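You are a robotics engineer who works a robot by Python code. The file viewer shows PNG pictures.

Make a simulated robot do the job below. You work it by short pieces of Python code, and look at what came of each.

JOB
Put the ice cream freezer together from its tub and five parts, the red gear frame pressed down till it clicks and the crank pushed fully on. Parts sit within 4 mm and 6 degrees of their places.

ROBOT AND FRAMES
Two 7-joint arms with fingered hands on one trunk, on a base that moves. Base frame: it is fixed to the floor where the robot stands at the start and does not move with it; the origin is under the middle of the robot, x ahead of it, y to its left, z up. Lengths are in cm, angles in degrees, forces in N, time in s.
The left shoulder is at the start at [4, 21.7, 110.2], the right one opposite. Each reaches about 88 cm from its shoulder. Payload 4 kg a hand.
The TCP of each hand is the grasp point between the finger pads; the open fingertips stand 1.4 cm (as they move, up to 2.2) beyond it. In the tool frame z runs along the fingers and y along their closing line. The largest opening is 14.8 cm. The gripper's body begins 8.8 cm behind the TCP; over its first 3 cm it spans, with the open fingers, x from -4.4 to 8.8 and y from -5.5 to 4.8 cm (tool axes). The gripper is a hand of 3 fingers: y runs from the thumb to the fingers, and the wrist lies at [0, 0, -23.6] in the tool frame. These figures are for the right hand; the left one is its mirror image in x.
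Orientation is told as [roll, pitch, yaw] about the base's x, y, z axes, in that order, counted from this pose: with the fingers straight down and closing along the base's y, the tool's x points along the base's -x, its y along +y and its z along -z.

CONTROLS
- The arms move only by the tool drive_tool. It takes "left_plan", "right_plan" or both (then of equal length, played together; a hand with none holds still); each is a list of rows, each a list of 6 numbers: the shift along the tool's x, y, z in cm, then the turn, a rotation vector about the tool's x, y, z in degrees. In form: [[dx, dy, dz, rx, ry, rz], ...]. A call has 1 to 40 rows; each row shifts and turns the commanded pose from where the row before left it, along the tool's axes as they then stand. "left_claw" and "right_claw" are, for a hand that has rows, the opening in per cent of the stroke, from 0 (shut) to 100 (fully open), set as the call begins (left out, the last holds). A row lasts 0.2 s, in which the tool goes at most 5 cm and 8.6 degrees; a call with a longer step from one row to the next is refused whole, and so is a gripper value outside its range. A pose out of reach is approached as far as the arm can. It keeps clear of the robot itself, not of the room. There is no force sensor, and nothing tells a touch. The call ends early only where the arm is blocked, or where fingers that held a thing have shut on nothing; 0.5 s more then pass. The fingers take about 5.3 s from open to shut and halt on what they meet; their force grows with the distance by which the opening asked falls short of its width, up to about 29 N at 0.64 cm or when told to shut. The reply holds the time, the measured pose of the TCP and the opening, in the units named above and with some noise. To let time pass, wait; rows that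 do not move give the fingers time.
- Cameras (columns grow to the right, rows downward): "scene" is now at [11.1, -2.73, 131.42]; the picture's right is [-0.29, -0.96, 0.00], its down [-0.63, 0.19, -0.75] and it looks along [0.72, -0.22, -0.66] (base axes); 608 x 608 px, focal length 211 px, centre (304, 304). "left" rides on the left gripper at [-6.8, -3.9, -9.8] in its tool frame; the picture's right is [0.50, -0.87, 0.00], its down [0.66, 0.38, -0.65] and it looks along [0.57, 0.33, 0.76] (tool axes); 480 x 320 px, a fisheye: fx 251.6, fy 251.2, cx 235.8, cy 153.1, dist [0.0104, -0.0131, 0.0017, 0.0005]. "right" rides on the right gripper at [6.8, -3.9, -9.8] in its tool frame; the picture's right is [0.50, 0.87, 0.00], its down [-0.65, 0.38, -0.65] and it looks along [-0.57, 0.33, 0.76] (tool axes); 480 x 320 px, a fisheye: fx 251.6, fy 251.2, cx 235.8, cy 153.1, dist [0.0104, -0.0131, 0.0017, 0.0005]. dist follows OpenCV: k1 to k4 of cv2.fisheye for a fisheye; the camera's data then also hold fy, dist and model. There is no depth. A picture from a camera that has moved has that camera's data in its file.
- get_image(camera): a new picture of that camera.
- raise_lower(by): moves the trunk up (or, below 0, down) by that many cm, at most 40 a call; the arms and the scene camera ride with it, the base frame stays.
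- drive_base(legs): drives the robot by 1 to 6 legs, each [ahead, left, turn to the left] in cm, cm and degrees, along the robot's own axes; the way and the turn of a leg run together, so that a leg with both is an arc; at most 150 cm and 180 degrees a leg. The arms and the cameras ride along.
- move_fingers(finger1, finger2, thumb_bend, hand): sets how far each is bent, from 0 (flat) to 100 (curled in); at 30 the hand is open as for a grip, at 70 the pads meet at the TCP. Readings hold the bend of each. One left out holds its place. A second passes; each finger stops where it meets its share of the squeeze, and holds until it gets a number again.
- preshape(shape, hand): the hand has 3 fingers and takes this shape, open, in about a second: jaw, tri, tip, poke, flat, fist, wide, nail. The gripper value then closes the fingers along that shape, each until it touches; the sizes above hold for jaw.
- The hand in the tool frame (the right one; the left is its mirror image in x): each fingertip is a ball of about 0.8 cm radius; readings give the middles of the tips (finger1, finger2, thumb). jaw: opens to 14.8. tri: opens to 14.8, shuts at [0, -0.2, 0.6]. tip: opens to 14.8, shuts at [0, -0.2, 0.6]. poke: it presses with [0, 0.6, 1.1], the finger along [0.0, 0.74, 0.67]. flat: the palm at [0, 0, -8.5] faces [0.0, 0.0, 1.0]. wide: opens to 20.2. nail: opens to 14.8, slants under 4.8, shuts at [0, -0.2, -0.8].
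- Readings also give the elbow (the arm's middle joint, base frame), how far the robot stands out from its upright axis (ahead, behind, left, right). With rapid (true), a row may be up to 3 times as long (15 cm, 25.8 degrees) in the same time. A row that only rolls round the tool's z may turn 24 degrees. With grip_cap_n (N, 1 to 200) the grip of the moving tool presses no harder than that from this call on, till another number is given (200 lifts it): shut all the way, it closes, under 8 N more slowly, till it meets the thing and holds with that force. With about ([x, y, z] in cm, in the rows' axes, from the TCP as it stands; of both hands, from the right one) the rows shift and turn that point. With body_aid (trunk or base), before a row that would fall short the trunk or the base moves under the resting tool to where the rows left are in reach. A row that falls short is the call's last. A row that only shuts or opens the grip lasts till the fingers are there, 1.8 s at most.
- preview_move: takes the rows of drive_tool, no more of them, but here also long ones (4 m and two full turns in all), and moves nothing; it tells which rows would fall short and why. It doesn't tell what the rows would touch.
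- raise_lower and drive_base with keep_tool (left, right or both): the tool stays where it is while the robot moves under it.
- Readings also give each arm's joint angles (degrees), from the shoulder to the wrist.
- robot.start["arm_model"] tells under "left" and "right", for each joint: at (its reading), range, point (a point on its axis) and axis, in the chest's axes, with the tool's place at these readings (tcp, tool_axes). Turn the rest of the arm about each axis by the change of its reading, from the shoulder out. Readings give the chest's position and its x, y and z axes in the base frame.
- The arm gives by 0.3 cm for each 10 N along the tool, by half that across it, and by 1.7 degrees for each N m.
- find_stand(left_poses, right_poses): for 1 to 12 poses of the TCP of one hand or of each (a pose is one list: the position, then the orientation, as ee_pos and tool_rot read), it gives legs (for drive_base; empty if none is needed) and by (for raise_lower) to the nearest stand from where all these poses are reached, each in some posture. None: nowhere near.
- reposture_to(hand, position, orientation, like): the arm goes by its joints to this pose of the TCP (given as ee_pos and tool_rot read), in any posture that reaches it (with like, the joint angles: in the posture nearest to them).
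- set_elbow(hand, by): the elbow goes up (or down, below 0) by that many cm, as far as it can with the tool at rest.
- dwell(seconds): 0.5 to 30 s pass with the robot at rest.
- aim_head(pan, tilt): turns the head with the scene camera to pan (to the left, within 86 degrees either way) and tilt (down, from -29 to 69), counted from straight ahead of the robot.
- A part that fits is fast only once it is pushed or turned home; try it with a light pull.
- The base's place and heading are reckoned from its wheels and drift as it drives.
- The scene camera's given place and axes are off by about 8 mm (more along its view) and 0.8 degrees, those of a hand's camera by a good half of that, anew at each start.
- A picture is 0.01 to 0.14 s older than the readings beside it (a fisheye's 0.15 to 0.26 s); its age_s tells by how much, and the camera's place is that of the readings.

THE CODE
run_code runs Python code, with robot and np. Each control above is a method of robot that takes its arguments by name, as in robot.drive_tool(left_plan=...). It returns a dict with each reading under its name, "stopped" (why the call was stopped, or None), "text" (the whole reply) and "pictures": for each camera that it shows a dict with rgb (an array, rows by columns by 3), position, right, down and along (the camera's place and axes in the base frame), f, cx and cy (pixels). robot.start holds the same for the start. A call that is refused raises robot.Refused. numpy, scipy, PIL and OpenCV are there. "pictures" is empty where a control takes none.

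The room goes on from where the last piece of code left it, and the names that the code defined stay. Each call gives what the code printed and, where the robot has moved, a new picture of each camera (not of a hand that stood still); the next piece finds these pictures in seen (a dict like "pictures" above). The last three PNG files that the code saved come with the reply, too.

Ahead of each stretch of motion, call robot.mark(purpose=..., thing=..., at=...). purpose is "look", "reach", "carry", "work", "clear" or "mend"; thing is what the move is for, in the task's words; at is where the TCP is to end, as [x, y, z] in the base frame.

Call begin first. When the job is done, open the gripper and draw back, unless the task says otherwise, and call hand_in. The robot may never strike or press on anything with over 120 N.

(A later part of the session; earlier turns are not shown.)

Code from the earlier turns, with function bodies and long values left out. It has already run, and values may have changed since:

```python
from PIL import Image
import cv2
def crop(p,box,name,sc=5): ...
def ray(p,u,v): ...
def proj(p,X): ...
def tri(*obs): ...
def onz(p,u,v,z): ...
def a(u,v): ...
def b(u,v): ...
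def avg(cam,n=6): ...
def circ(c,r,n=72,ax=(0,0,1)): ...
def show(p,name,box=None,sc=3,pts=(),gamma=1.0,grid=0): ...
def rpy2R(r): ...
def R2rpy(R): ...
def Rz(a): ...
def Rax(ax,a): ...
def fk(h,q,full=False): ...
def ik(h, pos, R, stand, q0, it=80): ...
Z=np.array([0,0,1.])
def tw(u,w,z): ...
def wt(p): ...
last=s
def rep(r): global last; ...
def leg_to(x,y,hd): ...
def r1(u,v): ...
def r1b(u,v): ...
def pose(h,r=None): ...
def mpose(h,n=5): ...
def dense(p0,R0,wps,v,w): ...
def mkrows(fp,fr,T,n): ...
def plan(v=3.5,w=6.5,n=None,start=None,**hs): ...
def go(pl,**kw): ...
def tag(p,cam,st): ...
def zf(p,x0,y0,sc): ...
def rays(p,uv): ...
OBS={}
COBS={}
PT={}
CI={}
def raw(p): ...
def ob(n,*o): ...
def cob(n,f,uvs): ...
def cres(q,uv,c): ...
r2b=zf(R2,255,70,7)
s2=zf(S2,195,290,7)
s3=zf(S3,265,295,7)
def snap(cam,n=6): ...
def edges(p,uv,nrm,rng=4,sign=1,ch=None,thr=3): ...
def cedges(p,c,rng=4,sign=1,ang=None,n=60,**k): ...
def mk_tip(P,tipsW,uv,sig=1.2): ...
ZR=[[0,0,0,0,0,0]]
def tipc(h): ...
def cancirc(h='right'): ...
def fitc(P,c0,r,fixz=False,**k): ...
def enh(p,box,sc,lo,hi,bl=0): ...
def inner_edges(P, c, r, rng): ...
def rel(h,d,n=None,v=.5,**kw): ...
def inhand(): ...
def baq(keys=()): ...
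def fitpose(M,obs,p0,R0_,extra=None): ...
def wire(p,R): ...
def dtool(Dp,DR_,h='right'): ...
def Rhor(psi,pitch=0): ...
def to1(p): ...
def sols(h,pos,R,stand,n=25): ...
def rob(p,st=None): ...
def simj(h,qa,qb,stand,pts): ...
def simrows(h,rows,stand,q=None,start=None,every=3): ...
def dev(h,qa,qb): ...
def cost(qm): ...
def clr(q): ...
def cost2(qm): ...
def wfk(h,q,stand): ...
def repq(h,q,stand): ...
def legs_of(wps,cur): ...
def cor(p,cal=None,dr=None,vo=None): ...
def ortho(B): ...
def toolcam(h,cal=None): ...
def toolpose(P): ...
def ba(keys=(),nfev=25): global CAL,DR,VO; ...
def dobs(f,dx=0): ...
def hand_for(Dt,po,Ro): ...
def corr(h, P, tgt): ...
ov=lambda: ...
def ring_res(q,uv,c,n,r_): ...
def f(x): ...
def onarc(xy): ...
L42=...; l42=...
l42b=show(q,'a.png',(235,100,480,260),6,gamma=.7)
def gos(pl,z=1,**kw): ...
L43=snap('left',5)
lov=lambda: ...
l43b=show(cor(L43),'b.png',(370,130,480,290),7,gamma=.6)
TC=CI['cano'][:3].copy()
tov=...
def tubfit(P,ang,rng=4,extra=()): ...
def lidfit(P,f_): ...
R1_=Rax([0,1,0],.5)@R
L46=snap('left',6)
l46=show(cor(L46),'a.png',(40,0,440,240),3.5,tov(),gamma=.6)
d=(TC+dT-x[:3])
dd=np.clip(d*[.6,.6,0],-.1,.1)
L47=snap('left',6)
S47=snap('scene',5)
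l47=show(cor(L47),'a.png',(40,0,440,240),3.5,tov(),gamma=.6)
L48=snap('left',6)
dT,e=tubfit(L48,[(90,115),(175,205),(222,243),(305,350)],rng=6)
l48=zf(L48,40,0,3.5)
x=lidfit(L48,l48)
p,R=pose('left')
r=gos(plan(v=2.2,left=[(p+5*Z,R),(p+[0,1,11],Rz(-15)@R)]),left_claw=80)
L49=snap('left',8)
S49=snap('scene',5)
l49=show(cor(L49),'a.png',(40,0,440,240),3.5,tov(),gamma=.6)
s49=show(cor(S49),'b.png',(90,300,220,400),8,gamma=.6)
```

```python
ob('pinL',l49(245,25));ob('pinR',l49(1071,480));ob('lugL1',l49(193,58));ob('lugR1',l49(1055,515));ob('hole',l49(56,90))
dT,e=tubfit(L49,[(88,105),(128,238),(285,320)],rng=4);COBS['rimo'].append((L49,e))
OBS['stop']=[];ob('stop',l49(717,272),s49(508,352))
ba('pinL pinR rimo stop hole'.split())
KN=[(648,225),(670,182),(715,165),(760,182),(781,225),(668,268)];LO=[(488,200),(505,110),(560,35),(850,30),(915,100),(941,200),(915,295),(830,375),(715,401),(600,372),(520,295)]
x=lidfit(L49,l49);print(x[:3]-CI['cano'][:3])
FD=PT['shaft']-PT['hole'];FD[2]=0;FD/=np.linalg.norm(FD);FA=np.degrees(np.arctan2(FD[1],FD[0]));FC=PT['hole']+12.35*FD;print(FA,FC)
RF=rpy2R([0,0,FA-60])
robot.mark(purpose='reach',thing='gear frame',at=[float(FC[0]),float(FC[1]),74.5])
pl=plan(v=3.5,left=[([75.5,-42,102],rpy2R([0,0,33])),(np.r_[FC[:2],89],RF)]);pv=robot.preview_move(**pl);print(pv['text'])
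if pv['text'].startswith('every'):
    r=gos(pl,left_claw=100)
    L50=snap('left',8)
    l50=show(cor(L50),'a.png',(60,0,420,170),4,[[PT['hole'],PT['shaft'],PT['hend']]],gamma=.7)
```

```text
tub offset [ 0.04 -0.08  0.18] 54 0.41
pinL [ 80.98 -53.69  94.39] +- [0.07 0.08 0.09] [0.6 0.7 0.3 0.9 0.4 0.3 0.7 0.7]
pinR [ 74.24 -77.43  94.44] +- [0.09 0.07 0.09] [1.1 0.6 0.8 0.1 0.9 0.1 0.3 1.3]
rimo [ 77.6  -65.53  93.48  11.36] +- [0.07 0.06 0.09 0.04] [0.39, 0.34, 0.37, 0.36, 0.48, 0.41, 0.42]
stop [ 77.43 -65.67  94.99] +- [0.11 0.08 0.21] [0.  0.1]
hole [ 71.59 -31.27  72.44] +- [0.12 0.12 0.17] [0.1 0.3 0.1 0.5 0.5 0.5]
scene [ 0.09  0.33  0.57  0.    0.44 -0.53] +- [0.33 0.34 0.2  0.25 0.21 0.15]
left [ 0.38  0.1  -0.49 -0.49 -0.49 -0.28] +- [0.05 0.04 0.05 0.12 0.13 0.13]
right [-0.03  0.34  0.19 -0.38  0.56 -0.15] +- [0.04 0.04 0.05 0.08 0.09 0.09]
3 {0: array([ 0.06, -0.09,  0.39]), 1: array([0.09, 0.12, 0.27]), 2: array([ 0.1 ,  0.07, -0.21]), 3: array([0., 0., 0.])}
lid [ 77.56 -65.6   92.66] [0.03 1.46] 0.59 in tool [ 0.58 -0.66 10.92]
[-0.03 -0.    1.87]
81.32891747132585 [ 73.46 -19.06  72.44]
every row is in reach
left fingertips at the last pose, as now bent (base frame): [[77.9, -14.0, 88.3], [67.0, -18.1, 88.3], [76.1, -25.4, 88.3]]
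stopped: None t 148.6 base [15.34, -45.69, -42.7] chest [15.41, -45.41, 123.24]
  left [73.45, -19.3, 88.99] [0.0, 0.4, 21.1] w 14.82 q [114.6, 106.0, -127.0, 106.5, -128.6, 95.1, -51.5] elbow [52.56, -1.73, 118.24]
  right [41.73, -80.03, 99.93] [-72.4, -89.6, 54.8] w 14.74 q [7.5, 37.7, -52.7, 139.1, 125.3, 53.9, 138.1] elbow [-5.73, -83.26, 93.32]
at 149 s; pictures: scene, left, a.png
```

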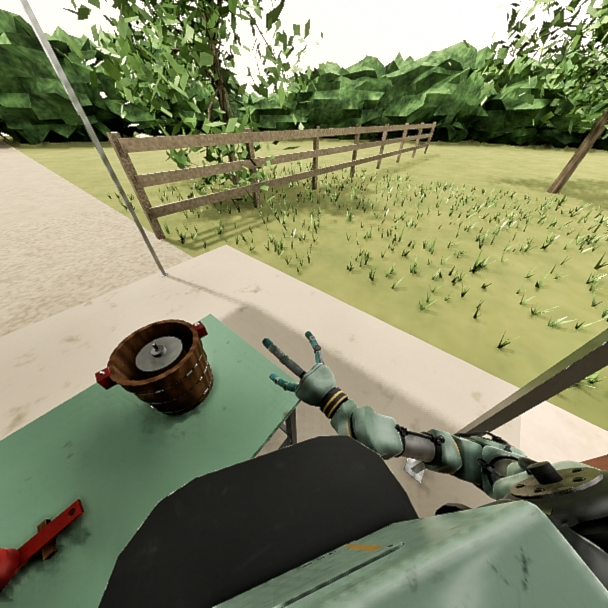

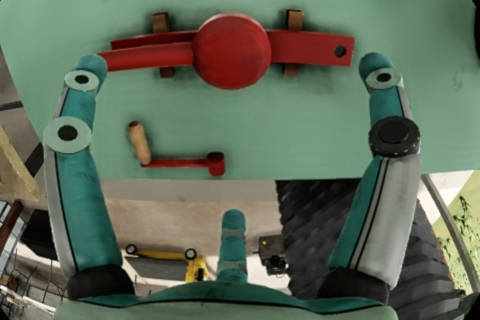

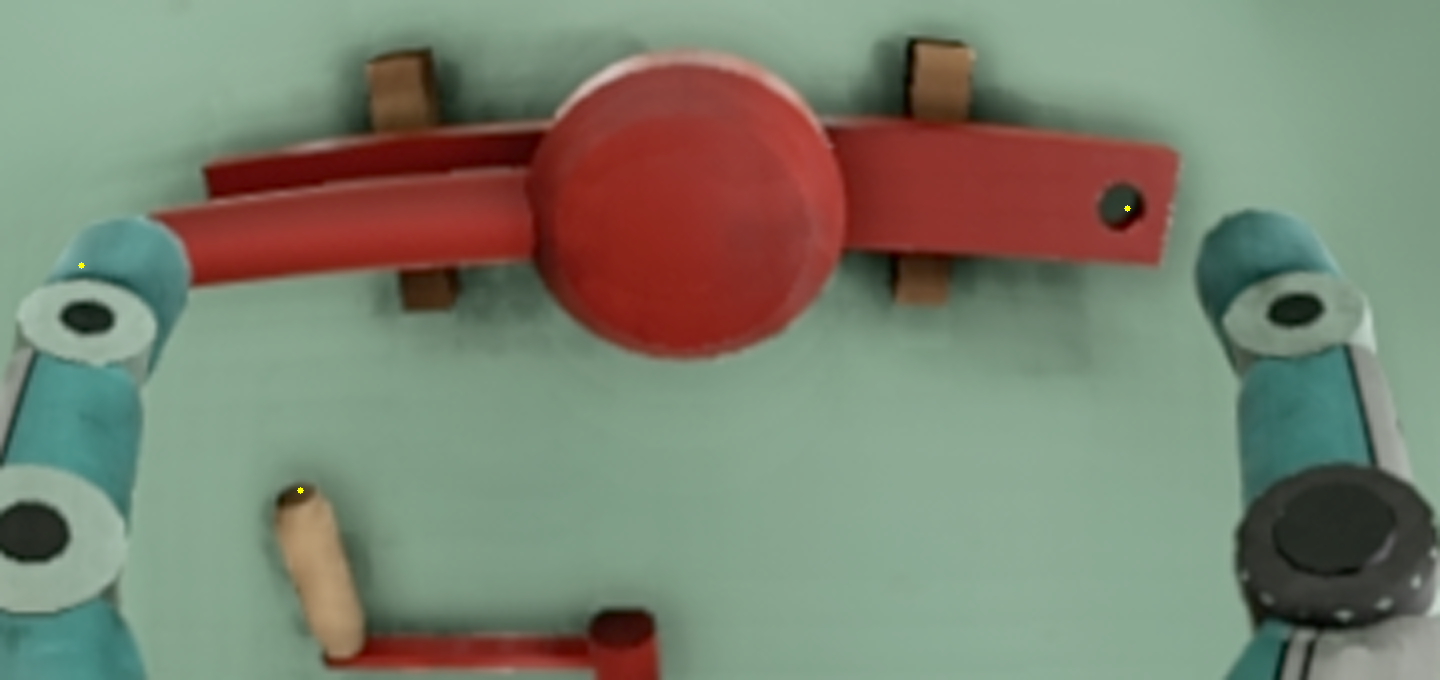

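```python
ob('hole',l50(1121,206));OBS['hend']=[];ob('hend',l50(294,496),l42(1017,897),l42b(411,477))
ob('fRf',l50(1181,151),l49(89,61),r2b(226,138),s2(1003,547));ob('fRn',l50(1160,266),l49(78,128),r2b(293,79),s2(1019,615),s3(1245,985))
ob('fLf',l50(203,168),l43b(481,251),l42b(1031,96));ob('fLn',l43b(231,426),s2(483,645));ob('shaft',l43b(366,340))
CI['dome']=np.r_[FC[:2],75,4.0];CI['dome2']=np.r_[FC[:2],76.5,3.2]
cob('dome',l50,[(527,200),(548,125),(610,75),(685,58),(770,78),(825,130),(846,205)])
ba('hole fRf fRn fLf fLn shaft hend'.split())
FD=(PT['fLf']-PT['fRf']);FD[2]=0;FD/=np.linalg.norm(FD);FA=np.degrees(np.arctan2(FD[1],FD[0]));FC=PT['hole']+12.35*FD;RFr=Rz(FA);print(FA,FC)
for k in 'hole fRf fRn fLf fLn shaft'.split(): print(k,RFr.T@(PT[k]-FC))
print(np.linalg.norm(PT['pinL']-PT['pinR']))
del COBS['dome']
def fwire(c,R):
    o=[circ(c+R@[0,0,z],r_,50,R[:,2]) for z,r_ in ((0,4.0),(2.6,4.0),(4.0,3.2))]+[circ(c+R@[x,0,2.2],1.2,20,R[:,0]) for x in (4,15.4)]
    return np.concatenate(o)
show(cor(L43),'a.png',(370,130,480,290),7,[fwire(FC,RFr)],gamma=.6)
show(cor(L42),'b.png',(380,100,480,240),7,[fwire(FC,RFr)],gamma=.6)
show(cor(L50),'c.png',(90,0,370,110),5,[fwire(FC,RFr)],gamma=.6)
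```

```text
hole [ 71.61 -31.18  72.28] +- [0.09 0.1  0.13] [0.  0.5 0.3 0.9 0.4 0.4 0.4]
fRf [ 73.15 -33.14  71.88] +- [0.09 0.11 0.16] [0.2 0.6 0.8 0.4]
fRn [ 69.46 -32.55  72.01] +- [0.09 0.1  0.15] [0.4 0.7 0.5 0.6 0.6]
fLf [77.29 -5.29 72.3 ] +- [0.09 0.12 0.12] [0.3 0.5 0.8]
fLn [73.75 -4.9  72.22] +- [0.11 0.22 0.16] [0.  0.1]
shaft [76.1  -1.56 74.43] +- [0.09 0.12 0.11] [0.8 0.7 0.2 0.1 0.4 0.1]
hend [64.78 -2.99 71.02] +- [0.12 0.12 0.14] [0.  0.1 0.1]
scene [ 0.11  0.29  0.63 -0.05  0.42 -0.56] +- [0.32 0.33 0.19 0.24 0.21 0.15]
left [ 0.38  0.1  -0.5  -0.47 -0.49 -0.23] +- [0.05 0.04 0.05 0.12 0.12 0.1 ]
right [-0.03  0.34  0.19 -0.36  0.56 -0.15] +- [0.04 0.04 0.05 0.08 0.08 0.09]
24 {0: array([-0.  , -0.11,  0.42]), 1: array([0.05, 0.09, 0.32]), 2: array([ 0.06,  0.02, -0.16]), 3: array([0., 0., 0.])}
81.541260912422 [ 73.43 -18.96  72.28]
hole [-12.35  -0.     0.  ]
fRf [-14.06  -1.81  -0.41]
fRn [-14.03   1.92  -0.27]
fLf [14.1  -1.81  0.02]
fLn [13.95  1.74 -0.06]
shaft [17.61 -0.08  2.14]
24.687606266447577
at 149 s; pictures: a.png, b.png, c.png
```

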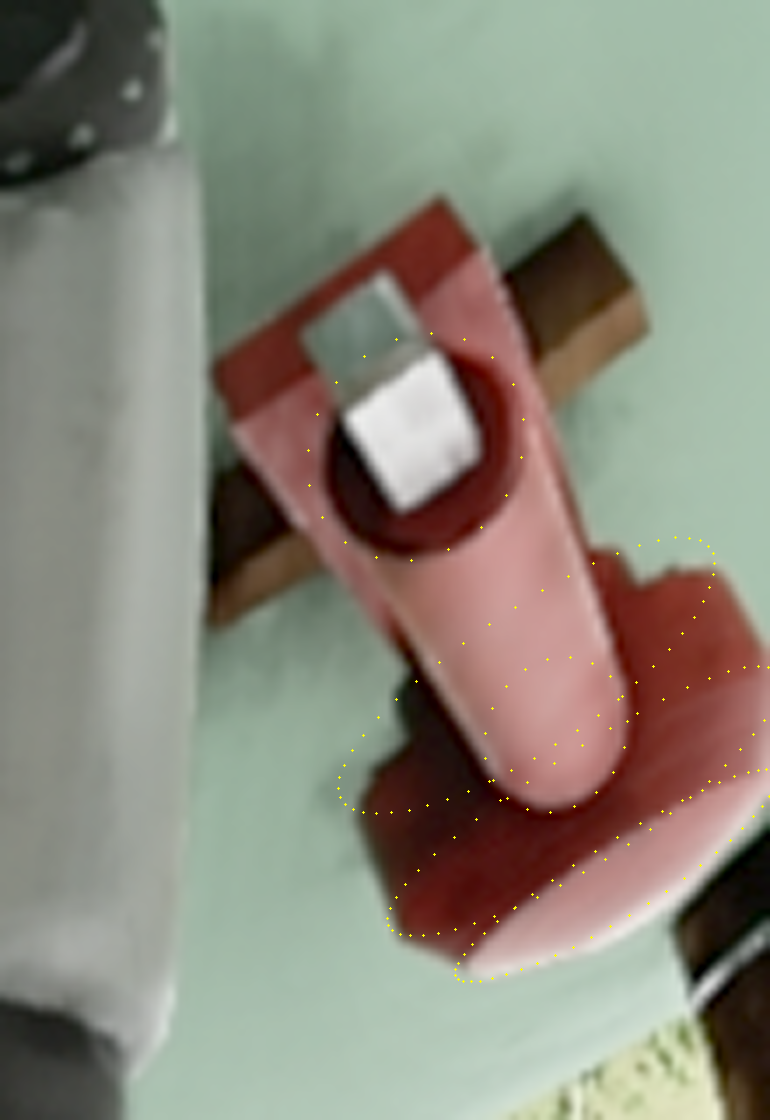

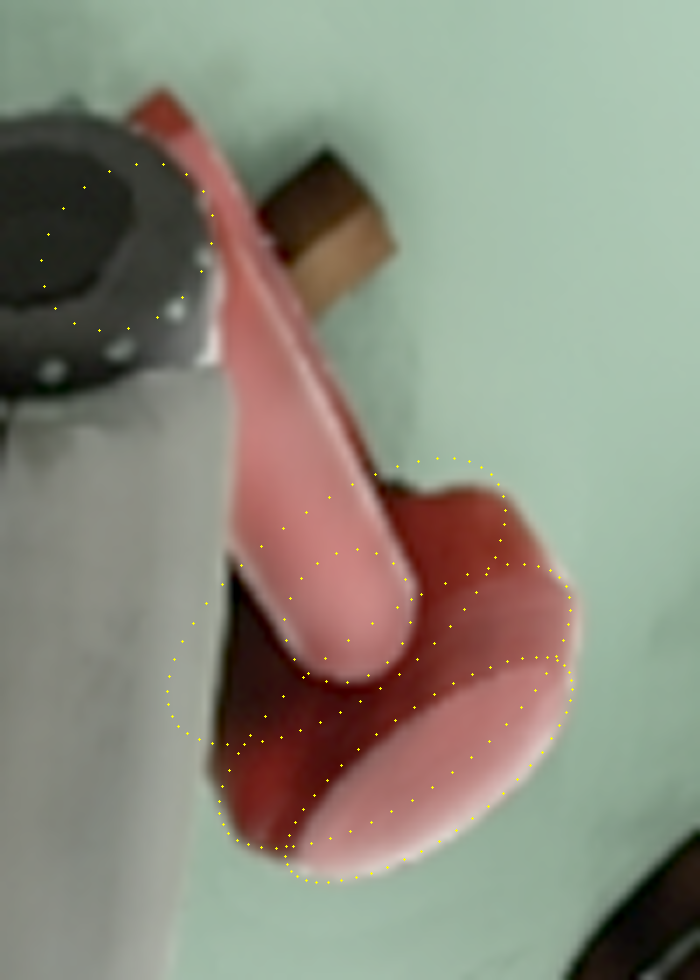

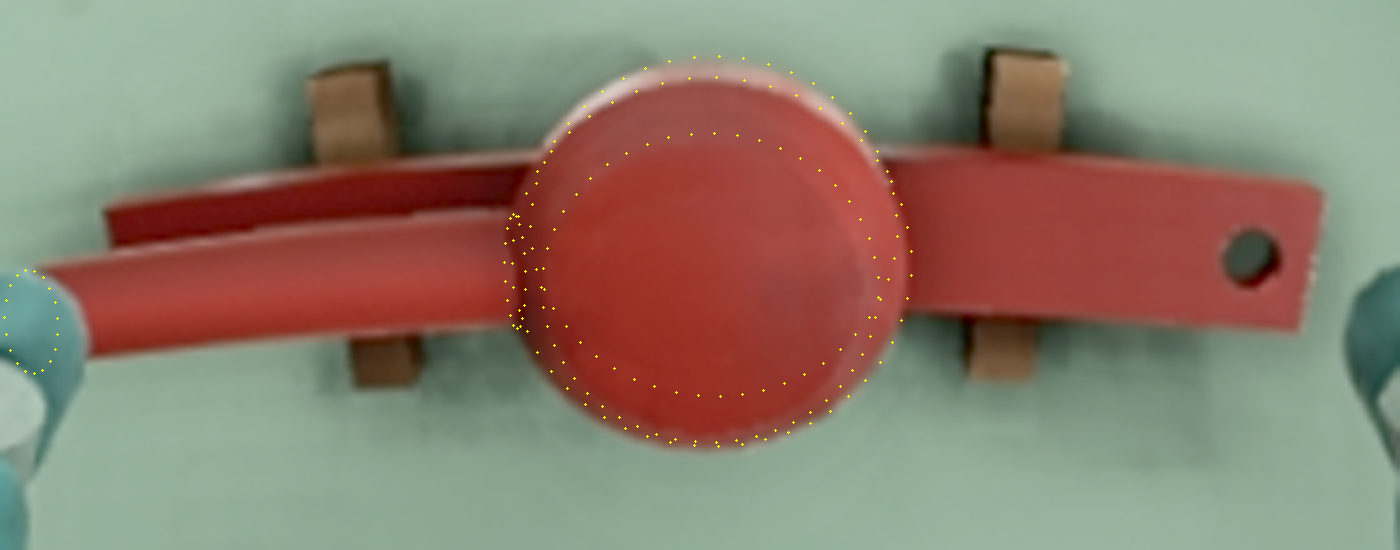

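```python
import inspect
L51=snap('left');S51=snap('scene')
l51=show(cor(L51),'a.png',None,2.5,pts=[fwire(FC,RFr)])
show(cor(L51),'b.png',None,2.5)
show(cor(S51),'c.png',None,2)
print(last['left_fingertips'],toolpose(L51)[0],R2rpy(toolpose(L51)[1]))
```

```text
[[-7.15, 4.16, 0.61], [7.23, 4.11, 0.66], [0.03, -8.1, 0.63]] [ 73.62 -19.26  88.96] [ 0.    0.38 21.04]
at 149 s; pictures: a.png, b.png, c.png
```

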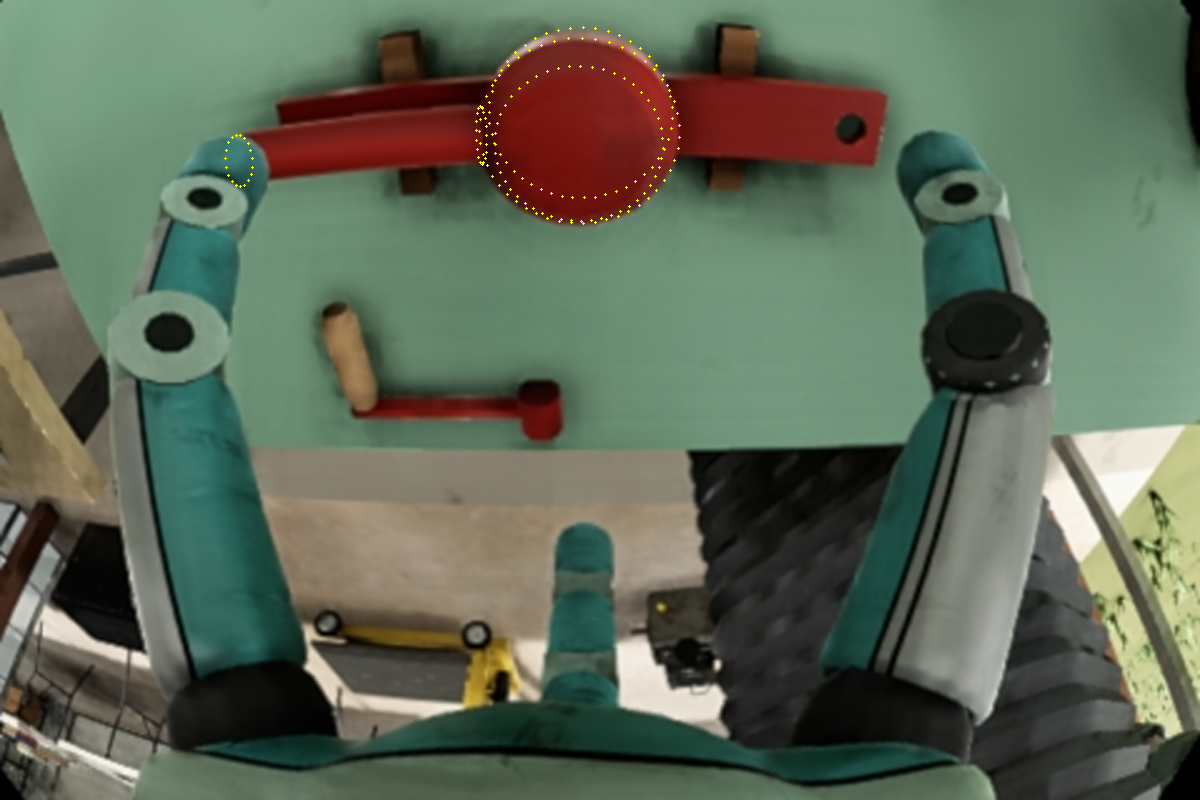

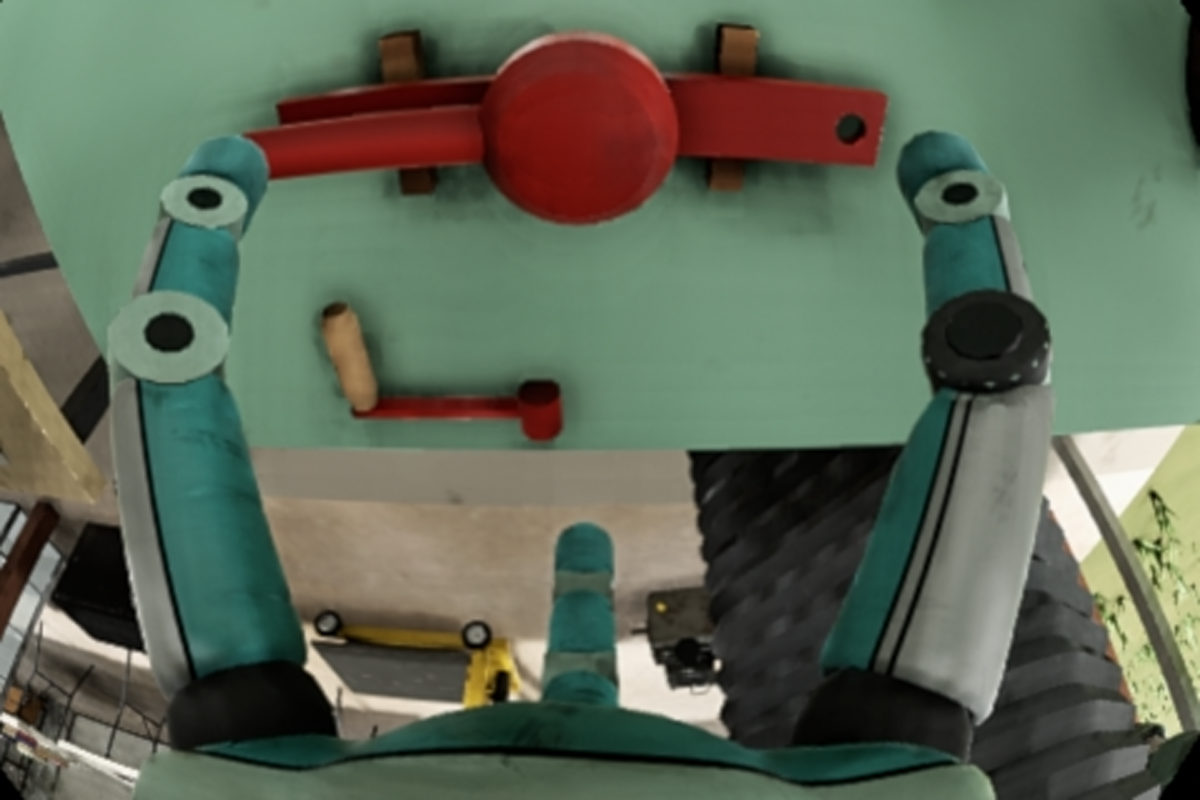

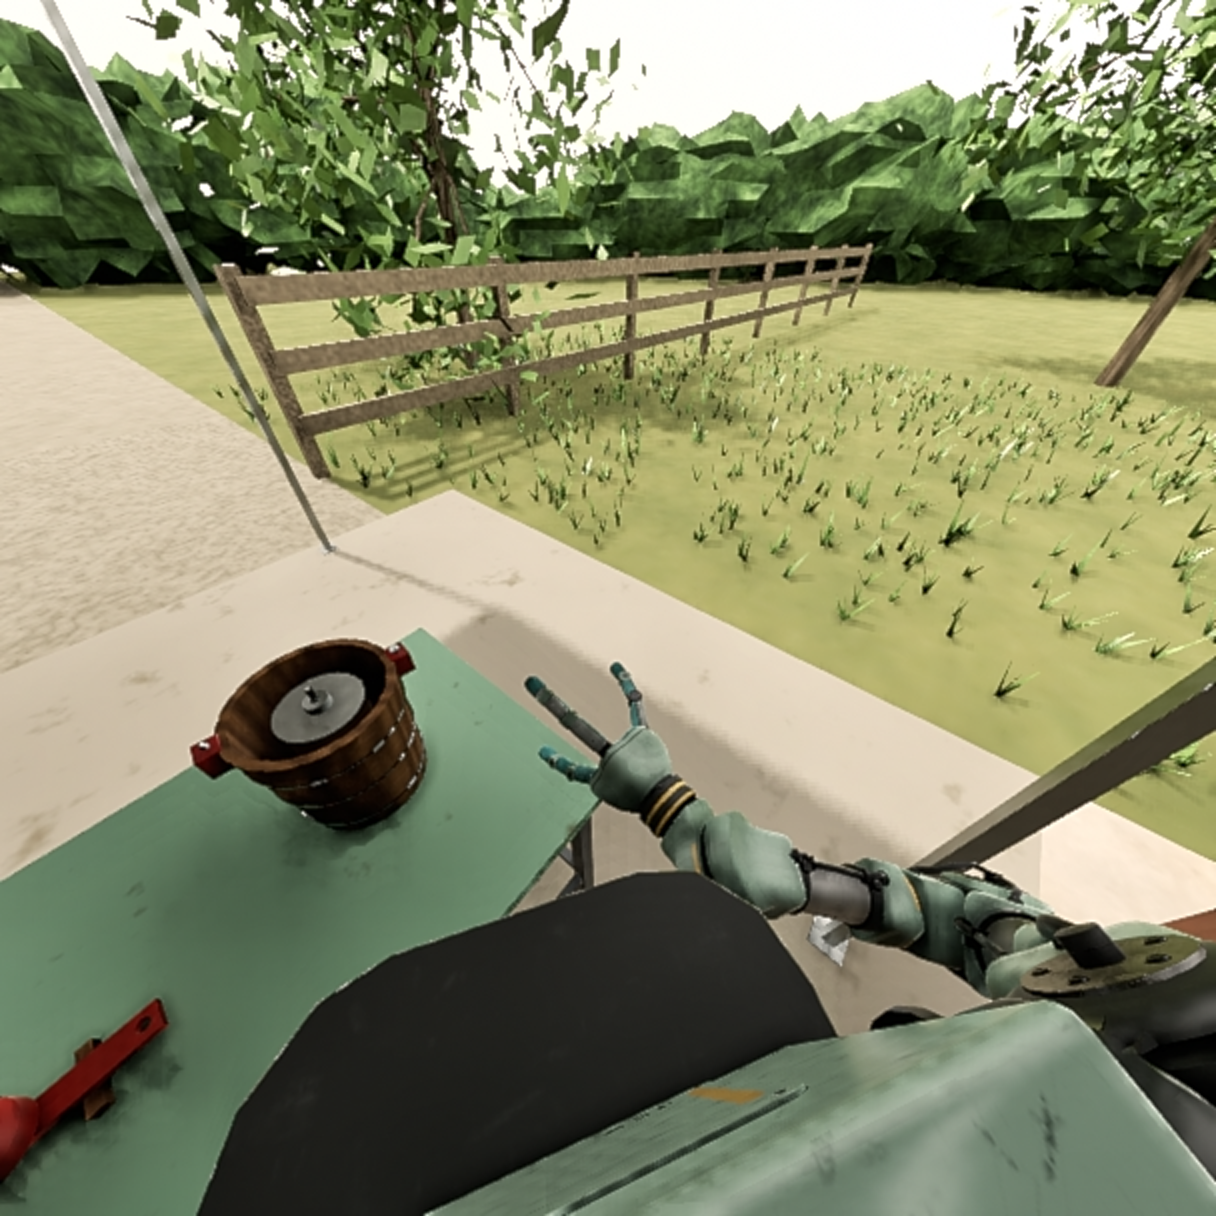

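```python
tg=(np.array([FC[0],FC[1],74.35]),rpy2R([0,0,FA-60]))
robot.mark(purpose='reach',thing='gear frame',at=tg[0].tolist())
t2=corr('left',L51,tg);print(t2[0],R2rpy(t2[1]))
gos(plan(v=1.8,left=[t2]),left_claw=68)
L52=snap('left');l52=show(cor(L52),'a.png',None,2.5,pts=[fwire(FC,RFr)])
show(cor(L52),'b.png',None,2.5,gamma=.7)
print(last['left_fingertips'],toolpose(L52)[0],R2rpy(toolpose(L52)[1]))
```

```text
[ 73.26 -19.    74.38] [-0.01  0.02 21.6 ]
stopped: None t 151.1 base [15.34, -45.69, -42.7] chest [15.43, -45.42, 123.21]
  left [73.48, -18.96, 74.25] [0.1, -0.3, 21.6] w 9.91 q [78.2, 86.4, -131.8, 92.1, -105.6, 42.3, -28.2] elbow [60.68, -8.33, 120.21]
  right [41.75, -80.05, 99.93] [-70.9, -89.5, 53.1] w 14.74 q [7.6, 37.8, -52.7, 139.1, 125.3, 54.0, 138.1] elbow [-5.94, -83.01, 93.36]
[[-5.12, 2.99, 0.64], [4.98, 2.92, 0.71], [0.03, -5.85, 0.62]] [ 73.55 -18.96  74.27] [-0.05 -0.3  21.68]
at 151 s; pictures: scene, left, a.png, b.png
```

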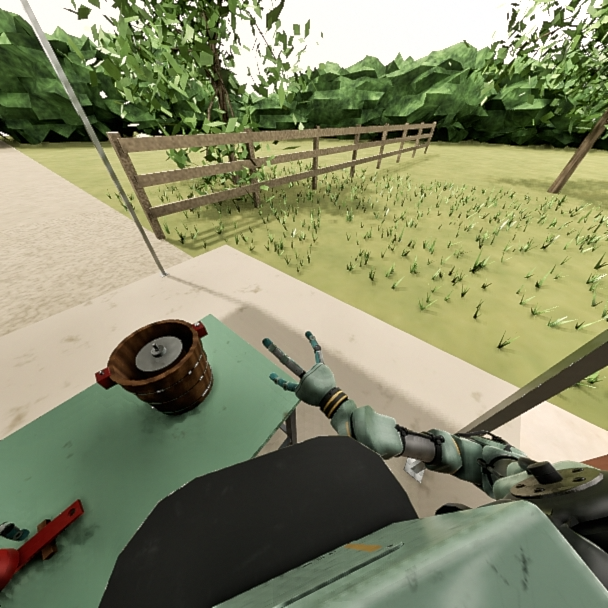

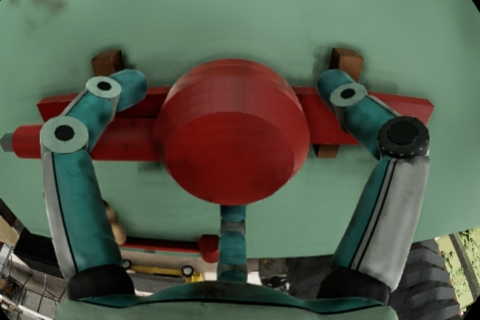

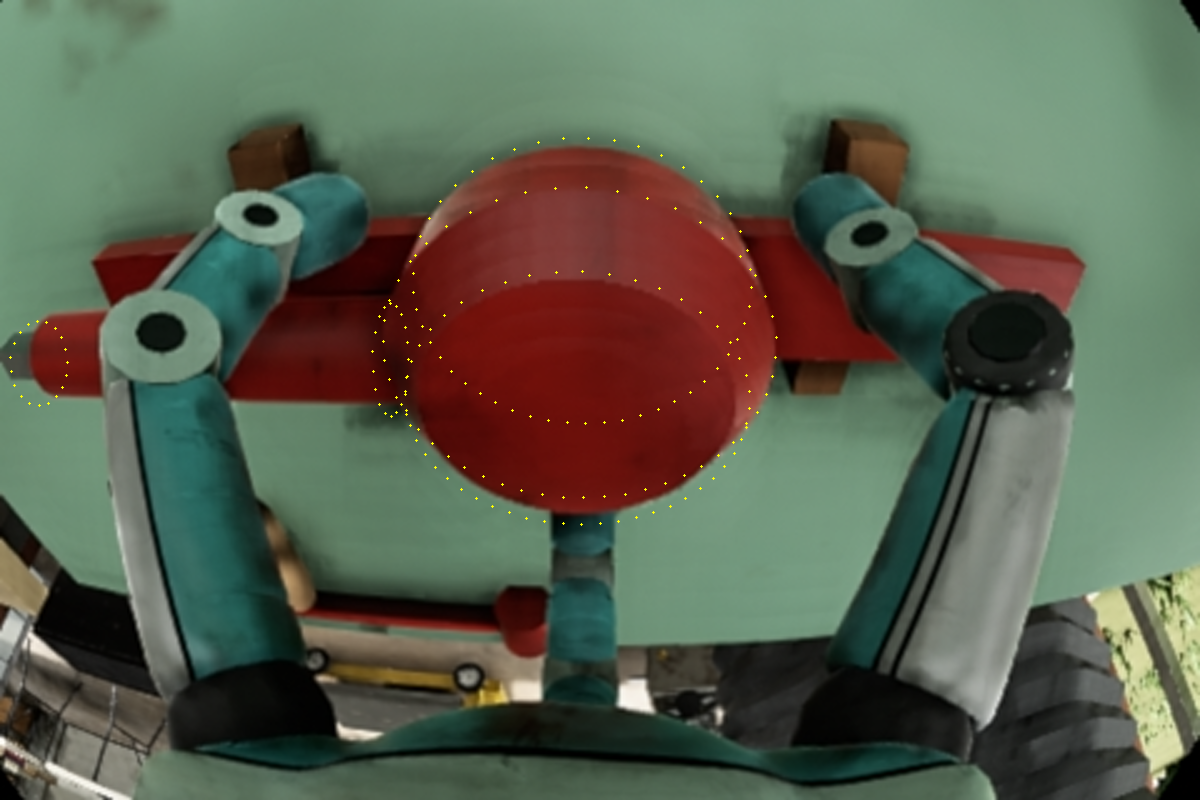

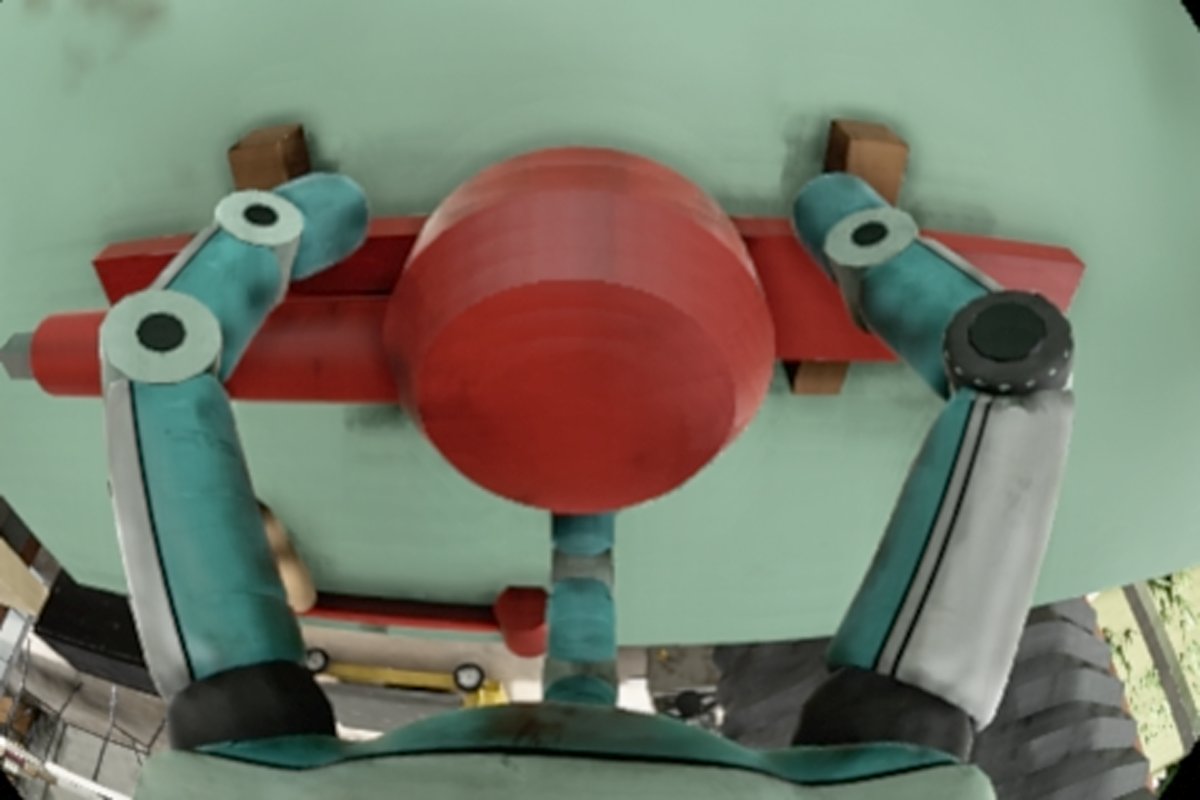

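```python
L52=snap('left',12)
z52=show(cor(L52),'a.png',(140,45,325,215),6,gamma=.8)
im=cor(L52)['rgb'][45:215,140:325].astype(float)
g=im[...,1];g=np.clip((g-10)/70,0,1)**.7
Image.fromarray(cv2.resize((g*255).astype(np.uint8),None,fx=6,fy=6,interpolation=cv2.INTER_CUBIC)).save('b.png')
show(cor(L52),'c.png',(140,45,325,215),6,gamma=.8,pts=[circ(FC+[0,0,0],3.85),circ(FC+[0,0,1],3.85),circ(FC+[0,0,2],3.85),circ(FC+[0,0,4],3.0)])
```

```text
at 151 s; pictures: a.png, b.png, c.png
```

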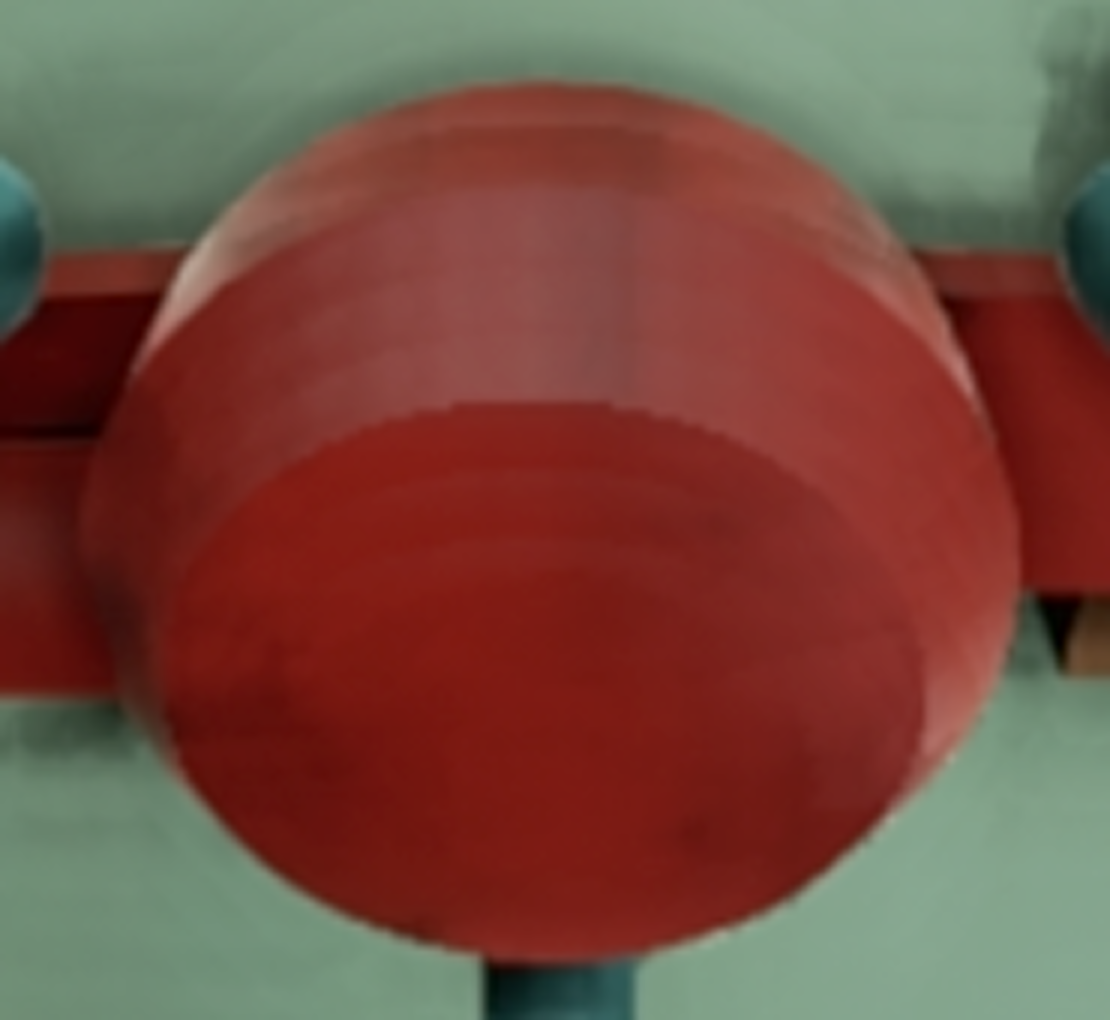

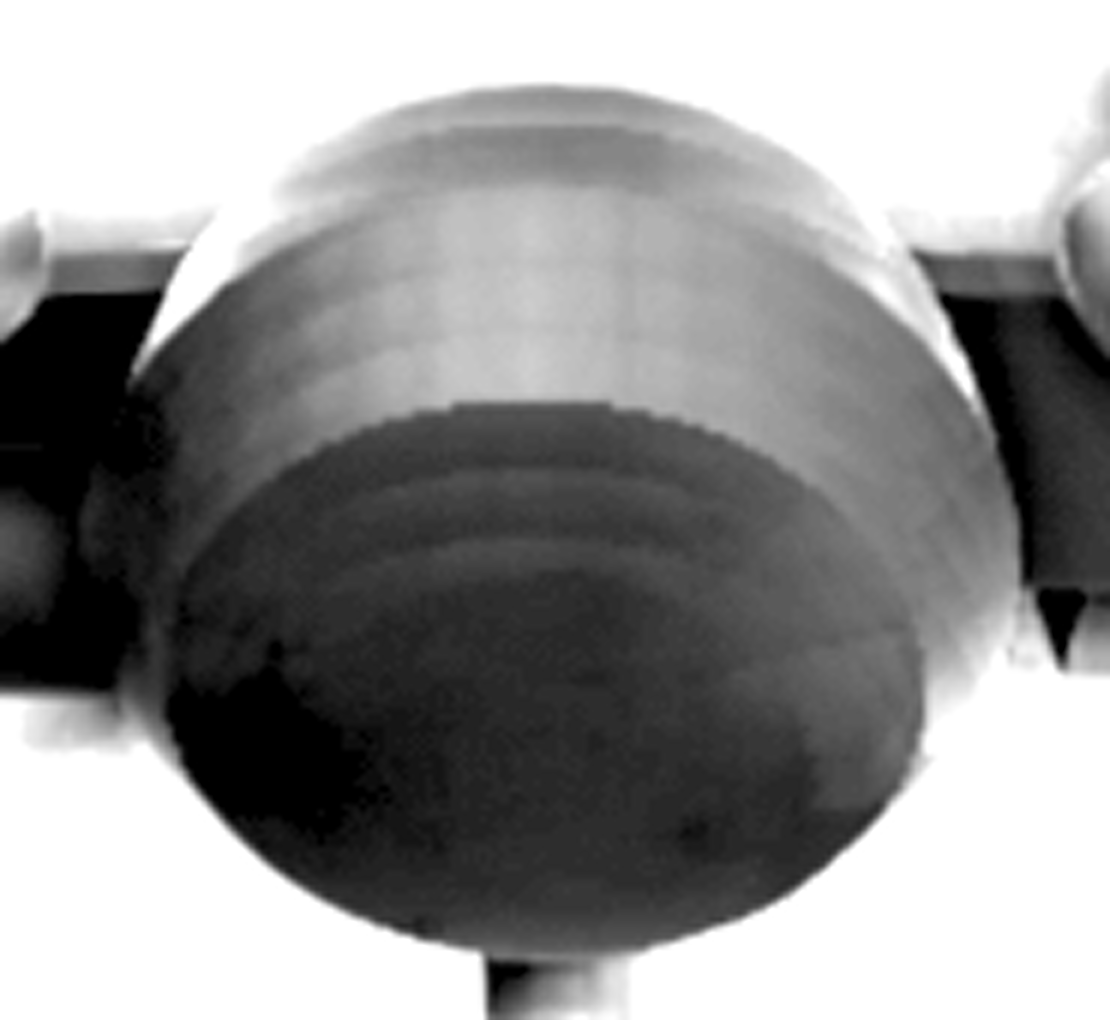

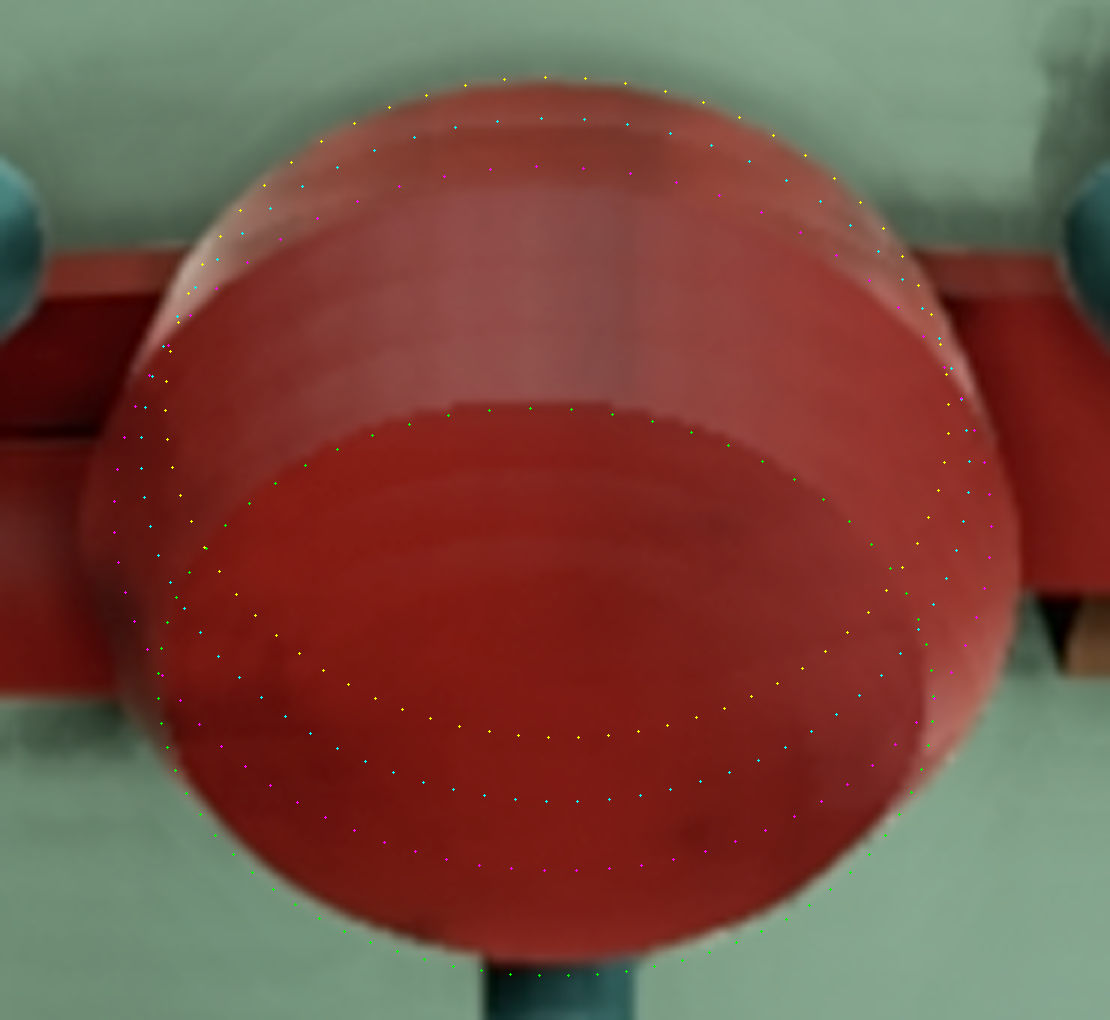

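```python
go({'left_plan':ZR*2},left_claw=46)
print(last['left_fingertips'],tipc('left'))
L53=snap('left')
l53=show(cor(L53),'a.png',None,2.5,gamma=.8)
```

```text
stopped: None t 152.7 base [15.34, -45.69, -42.7] chest [15.44, -45.42, 123.21]
  left [73.48, -18.98, 74.21] [0.1, -0.3, 21.6] w 7.24 q [78.2, 86.3, -131.9, 92.0, -105.6, 42.3, -28.1] elbow [60.68, -8.33, 120.21]
  right [41.76, -80.05, 99.92] [-71.1, -89.5, 53.3] w 14.74 q [7.6, 37.8, -52.7, 139.1, 125.3, 54.0, 138.1] elbow [-5.94, -83.01, 93.36]
[[-3.89, 2.18, 0.59], [3.86, 2.26, 0.53], [0.02, -4.39, 0.5]] [0.01 0.05 4.44]
at 153 s; pictures: scene, left, a.png
```

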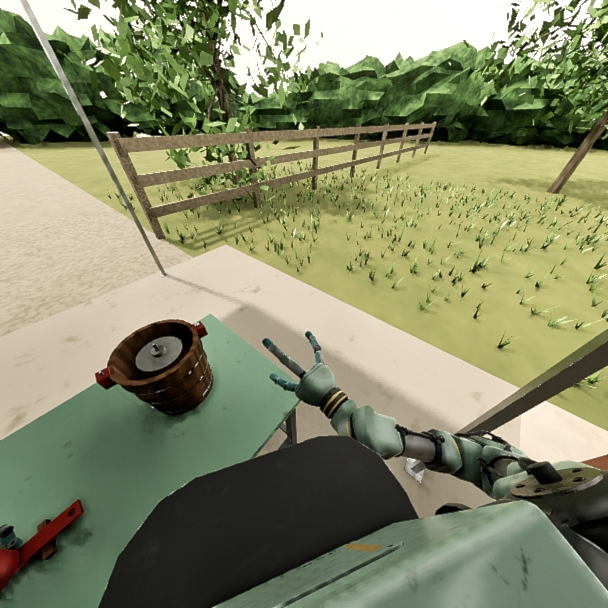

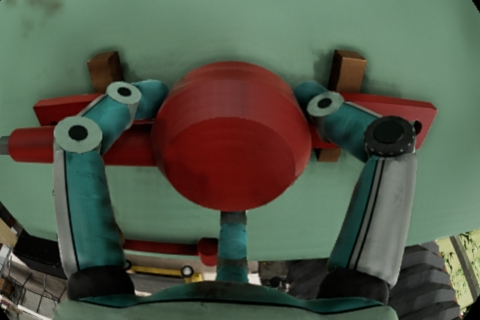

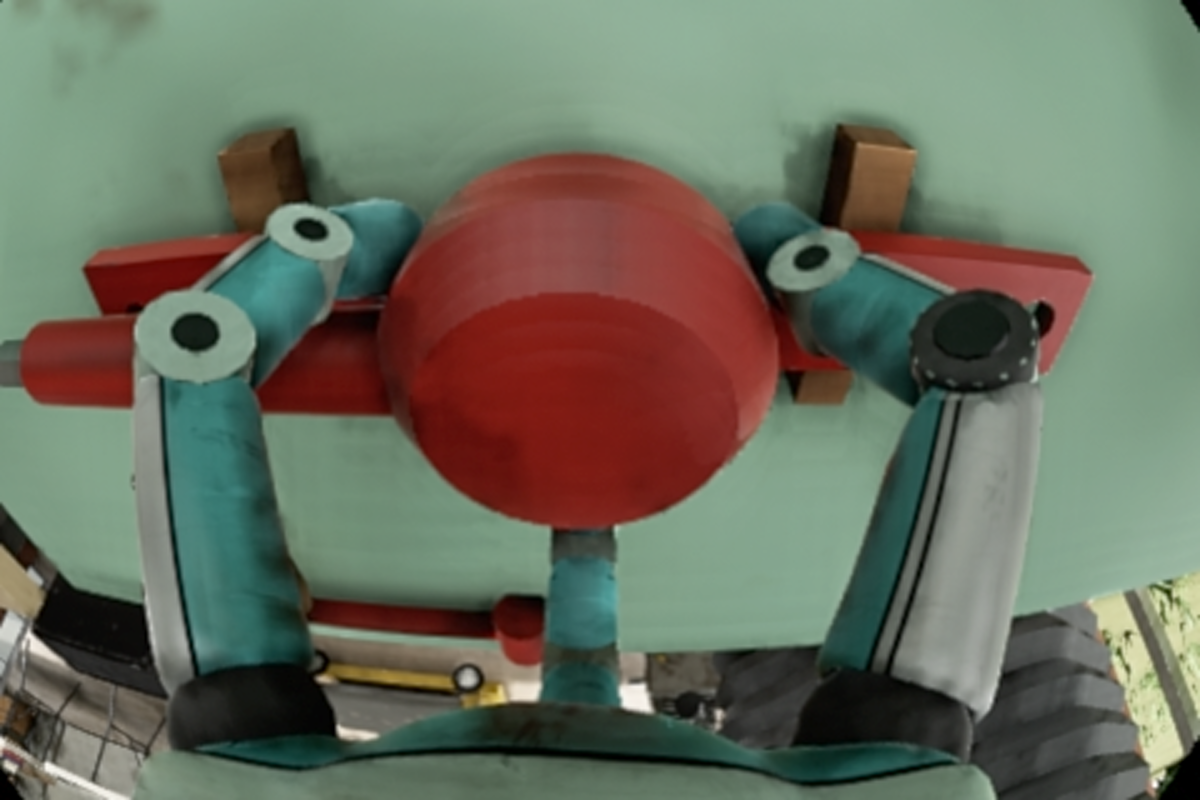

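```python
robot.mark(purpose='carry',thing='gear frame',at=[77.6,-65.55,96.4])
p,R=pose('left')
gos(plan(v=.6,left=[(p+[0,0,3.0],R)]),z=1,left_claw=43.5)
print(last['left_fingertips'],tipc('left'))
L54=snap('left')
l54=show(cor(L54),'a.png',None,2.5,gamma=.8)
```

```text
stopped: None t 154.6 base [15.34, -45.69, -42.7] chest [15.54, -45.37, 123.26]
  left [73.58, -18.83, 77.25] [0.0, -0.2, 21.6] w 7.19 q [81.6, 91.1, -127.8, 96.0, -109.8, 51.1, -31.6] elbow [58.85, -5.93, 120.86]
  right [41.89, -80.14, 99.96] [-69.8, -89.6, 52.1] w 14.74 q [7.6, 37.8, -52.7, 139.1, 125.3, 54.0, 138.1] elbow [-5.94, -83.01, 93.36]
[[-3.89, 2.18, 0.59], [3.86, 2.26, 0.53], [-0.05, -4.31, 0.45]] [0.01 0.1  4.42]
at 155 s; pictures: scene, left, a.png
```

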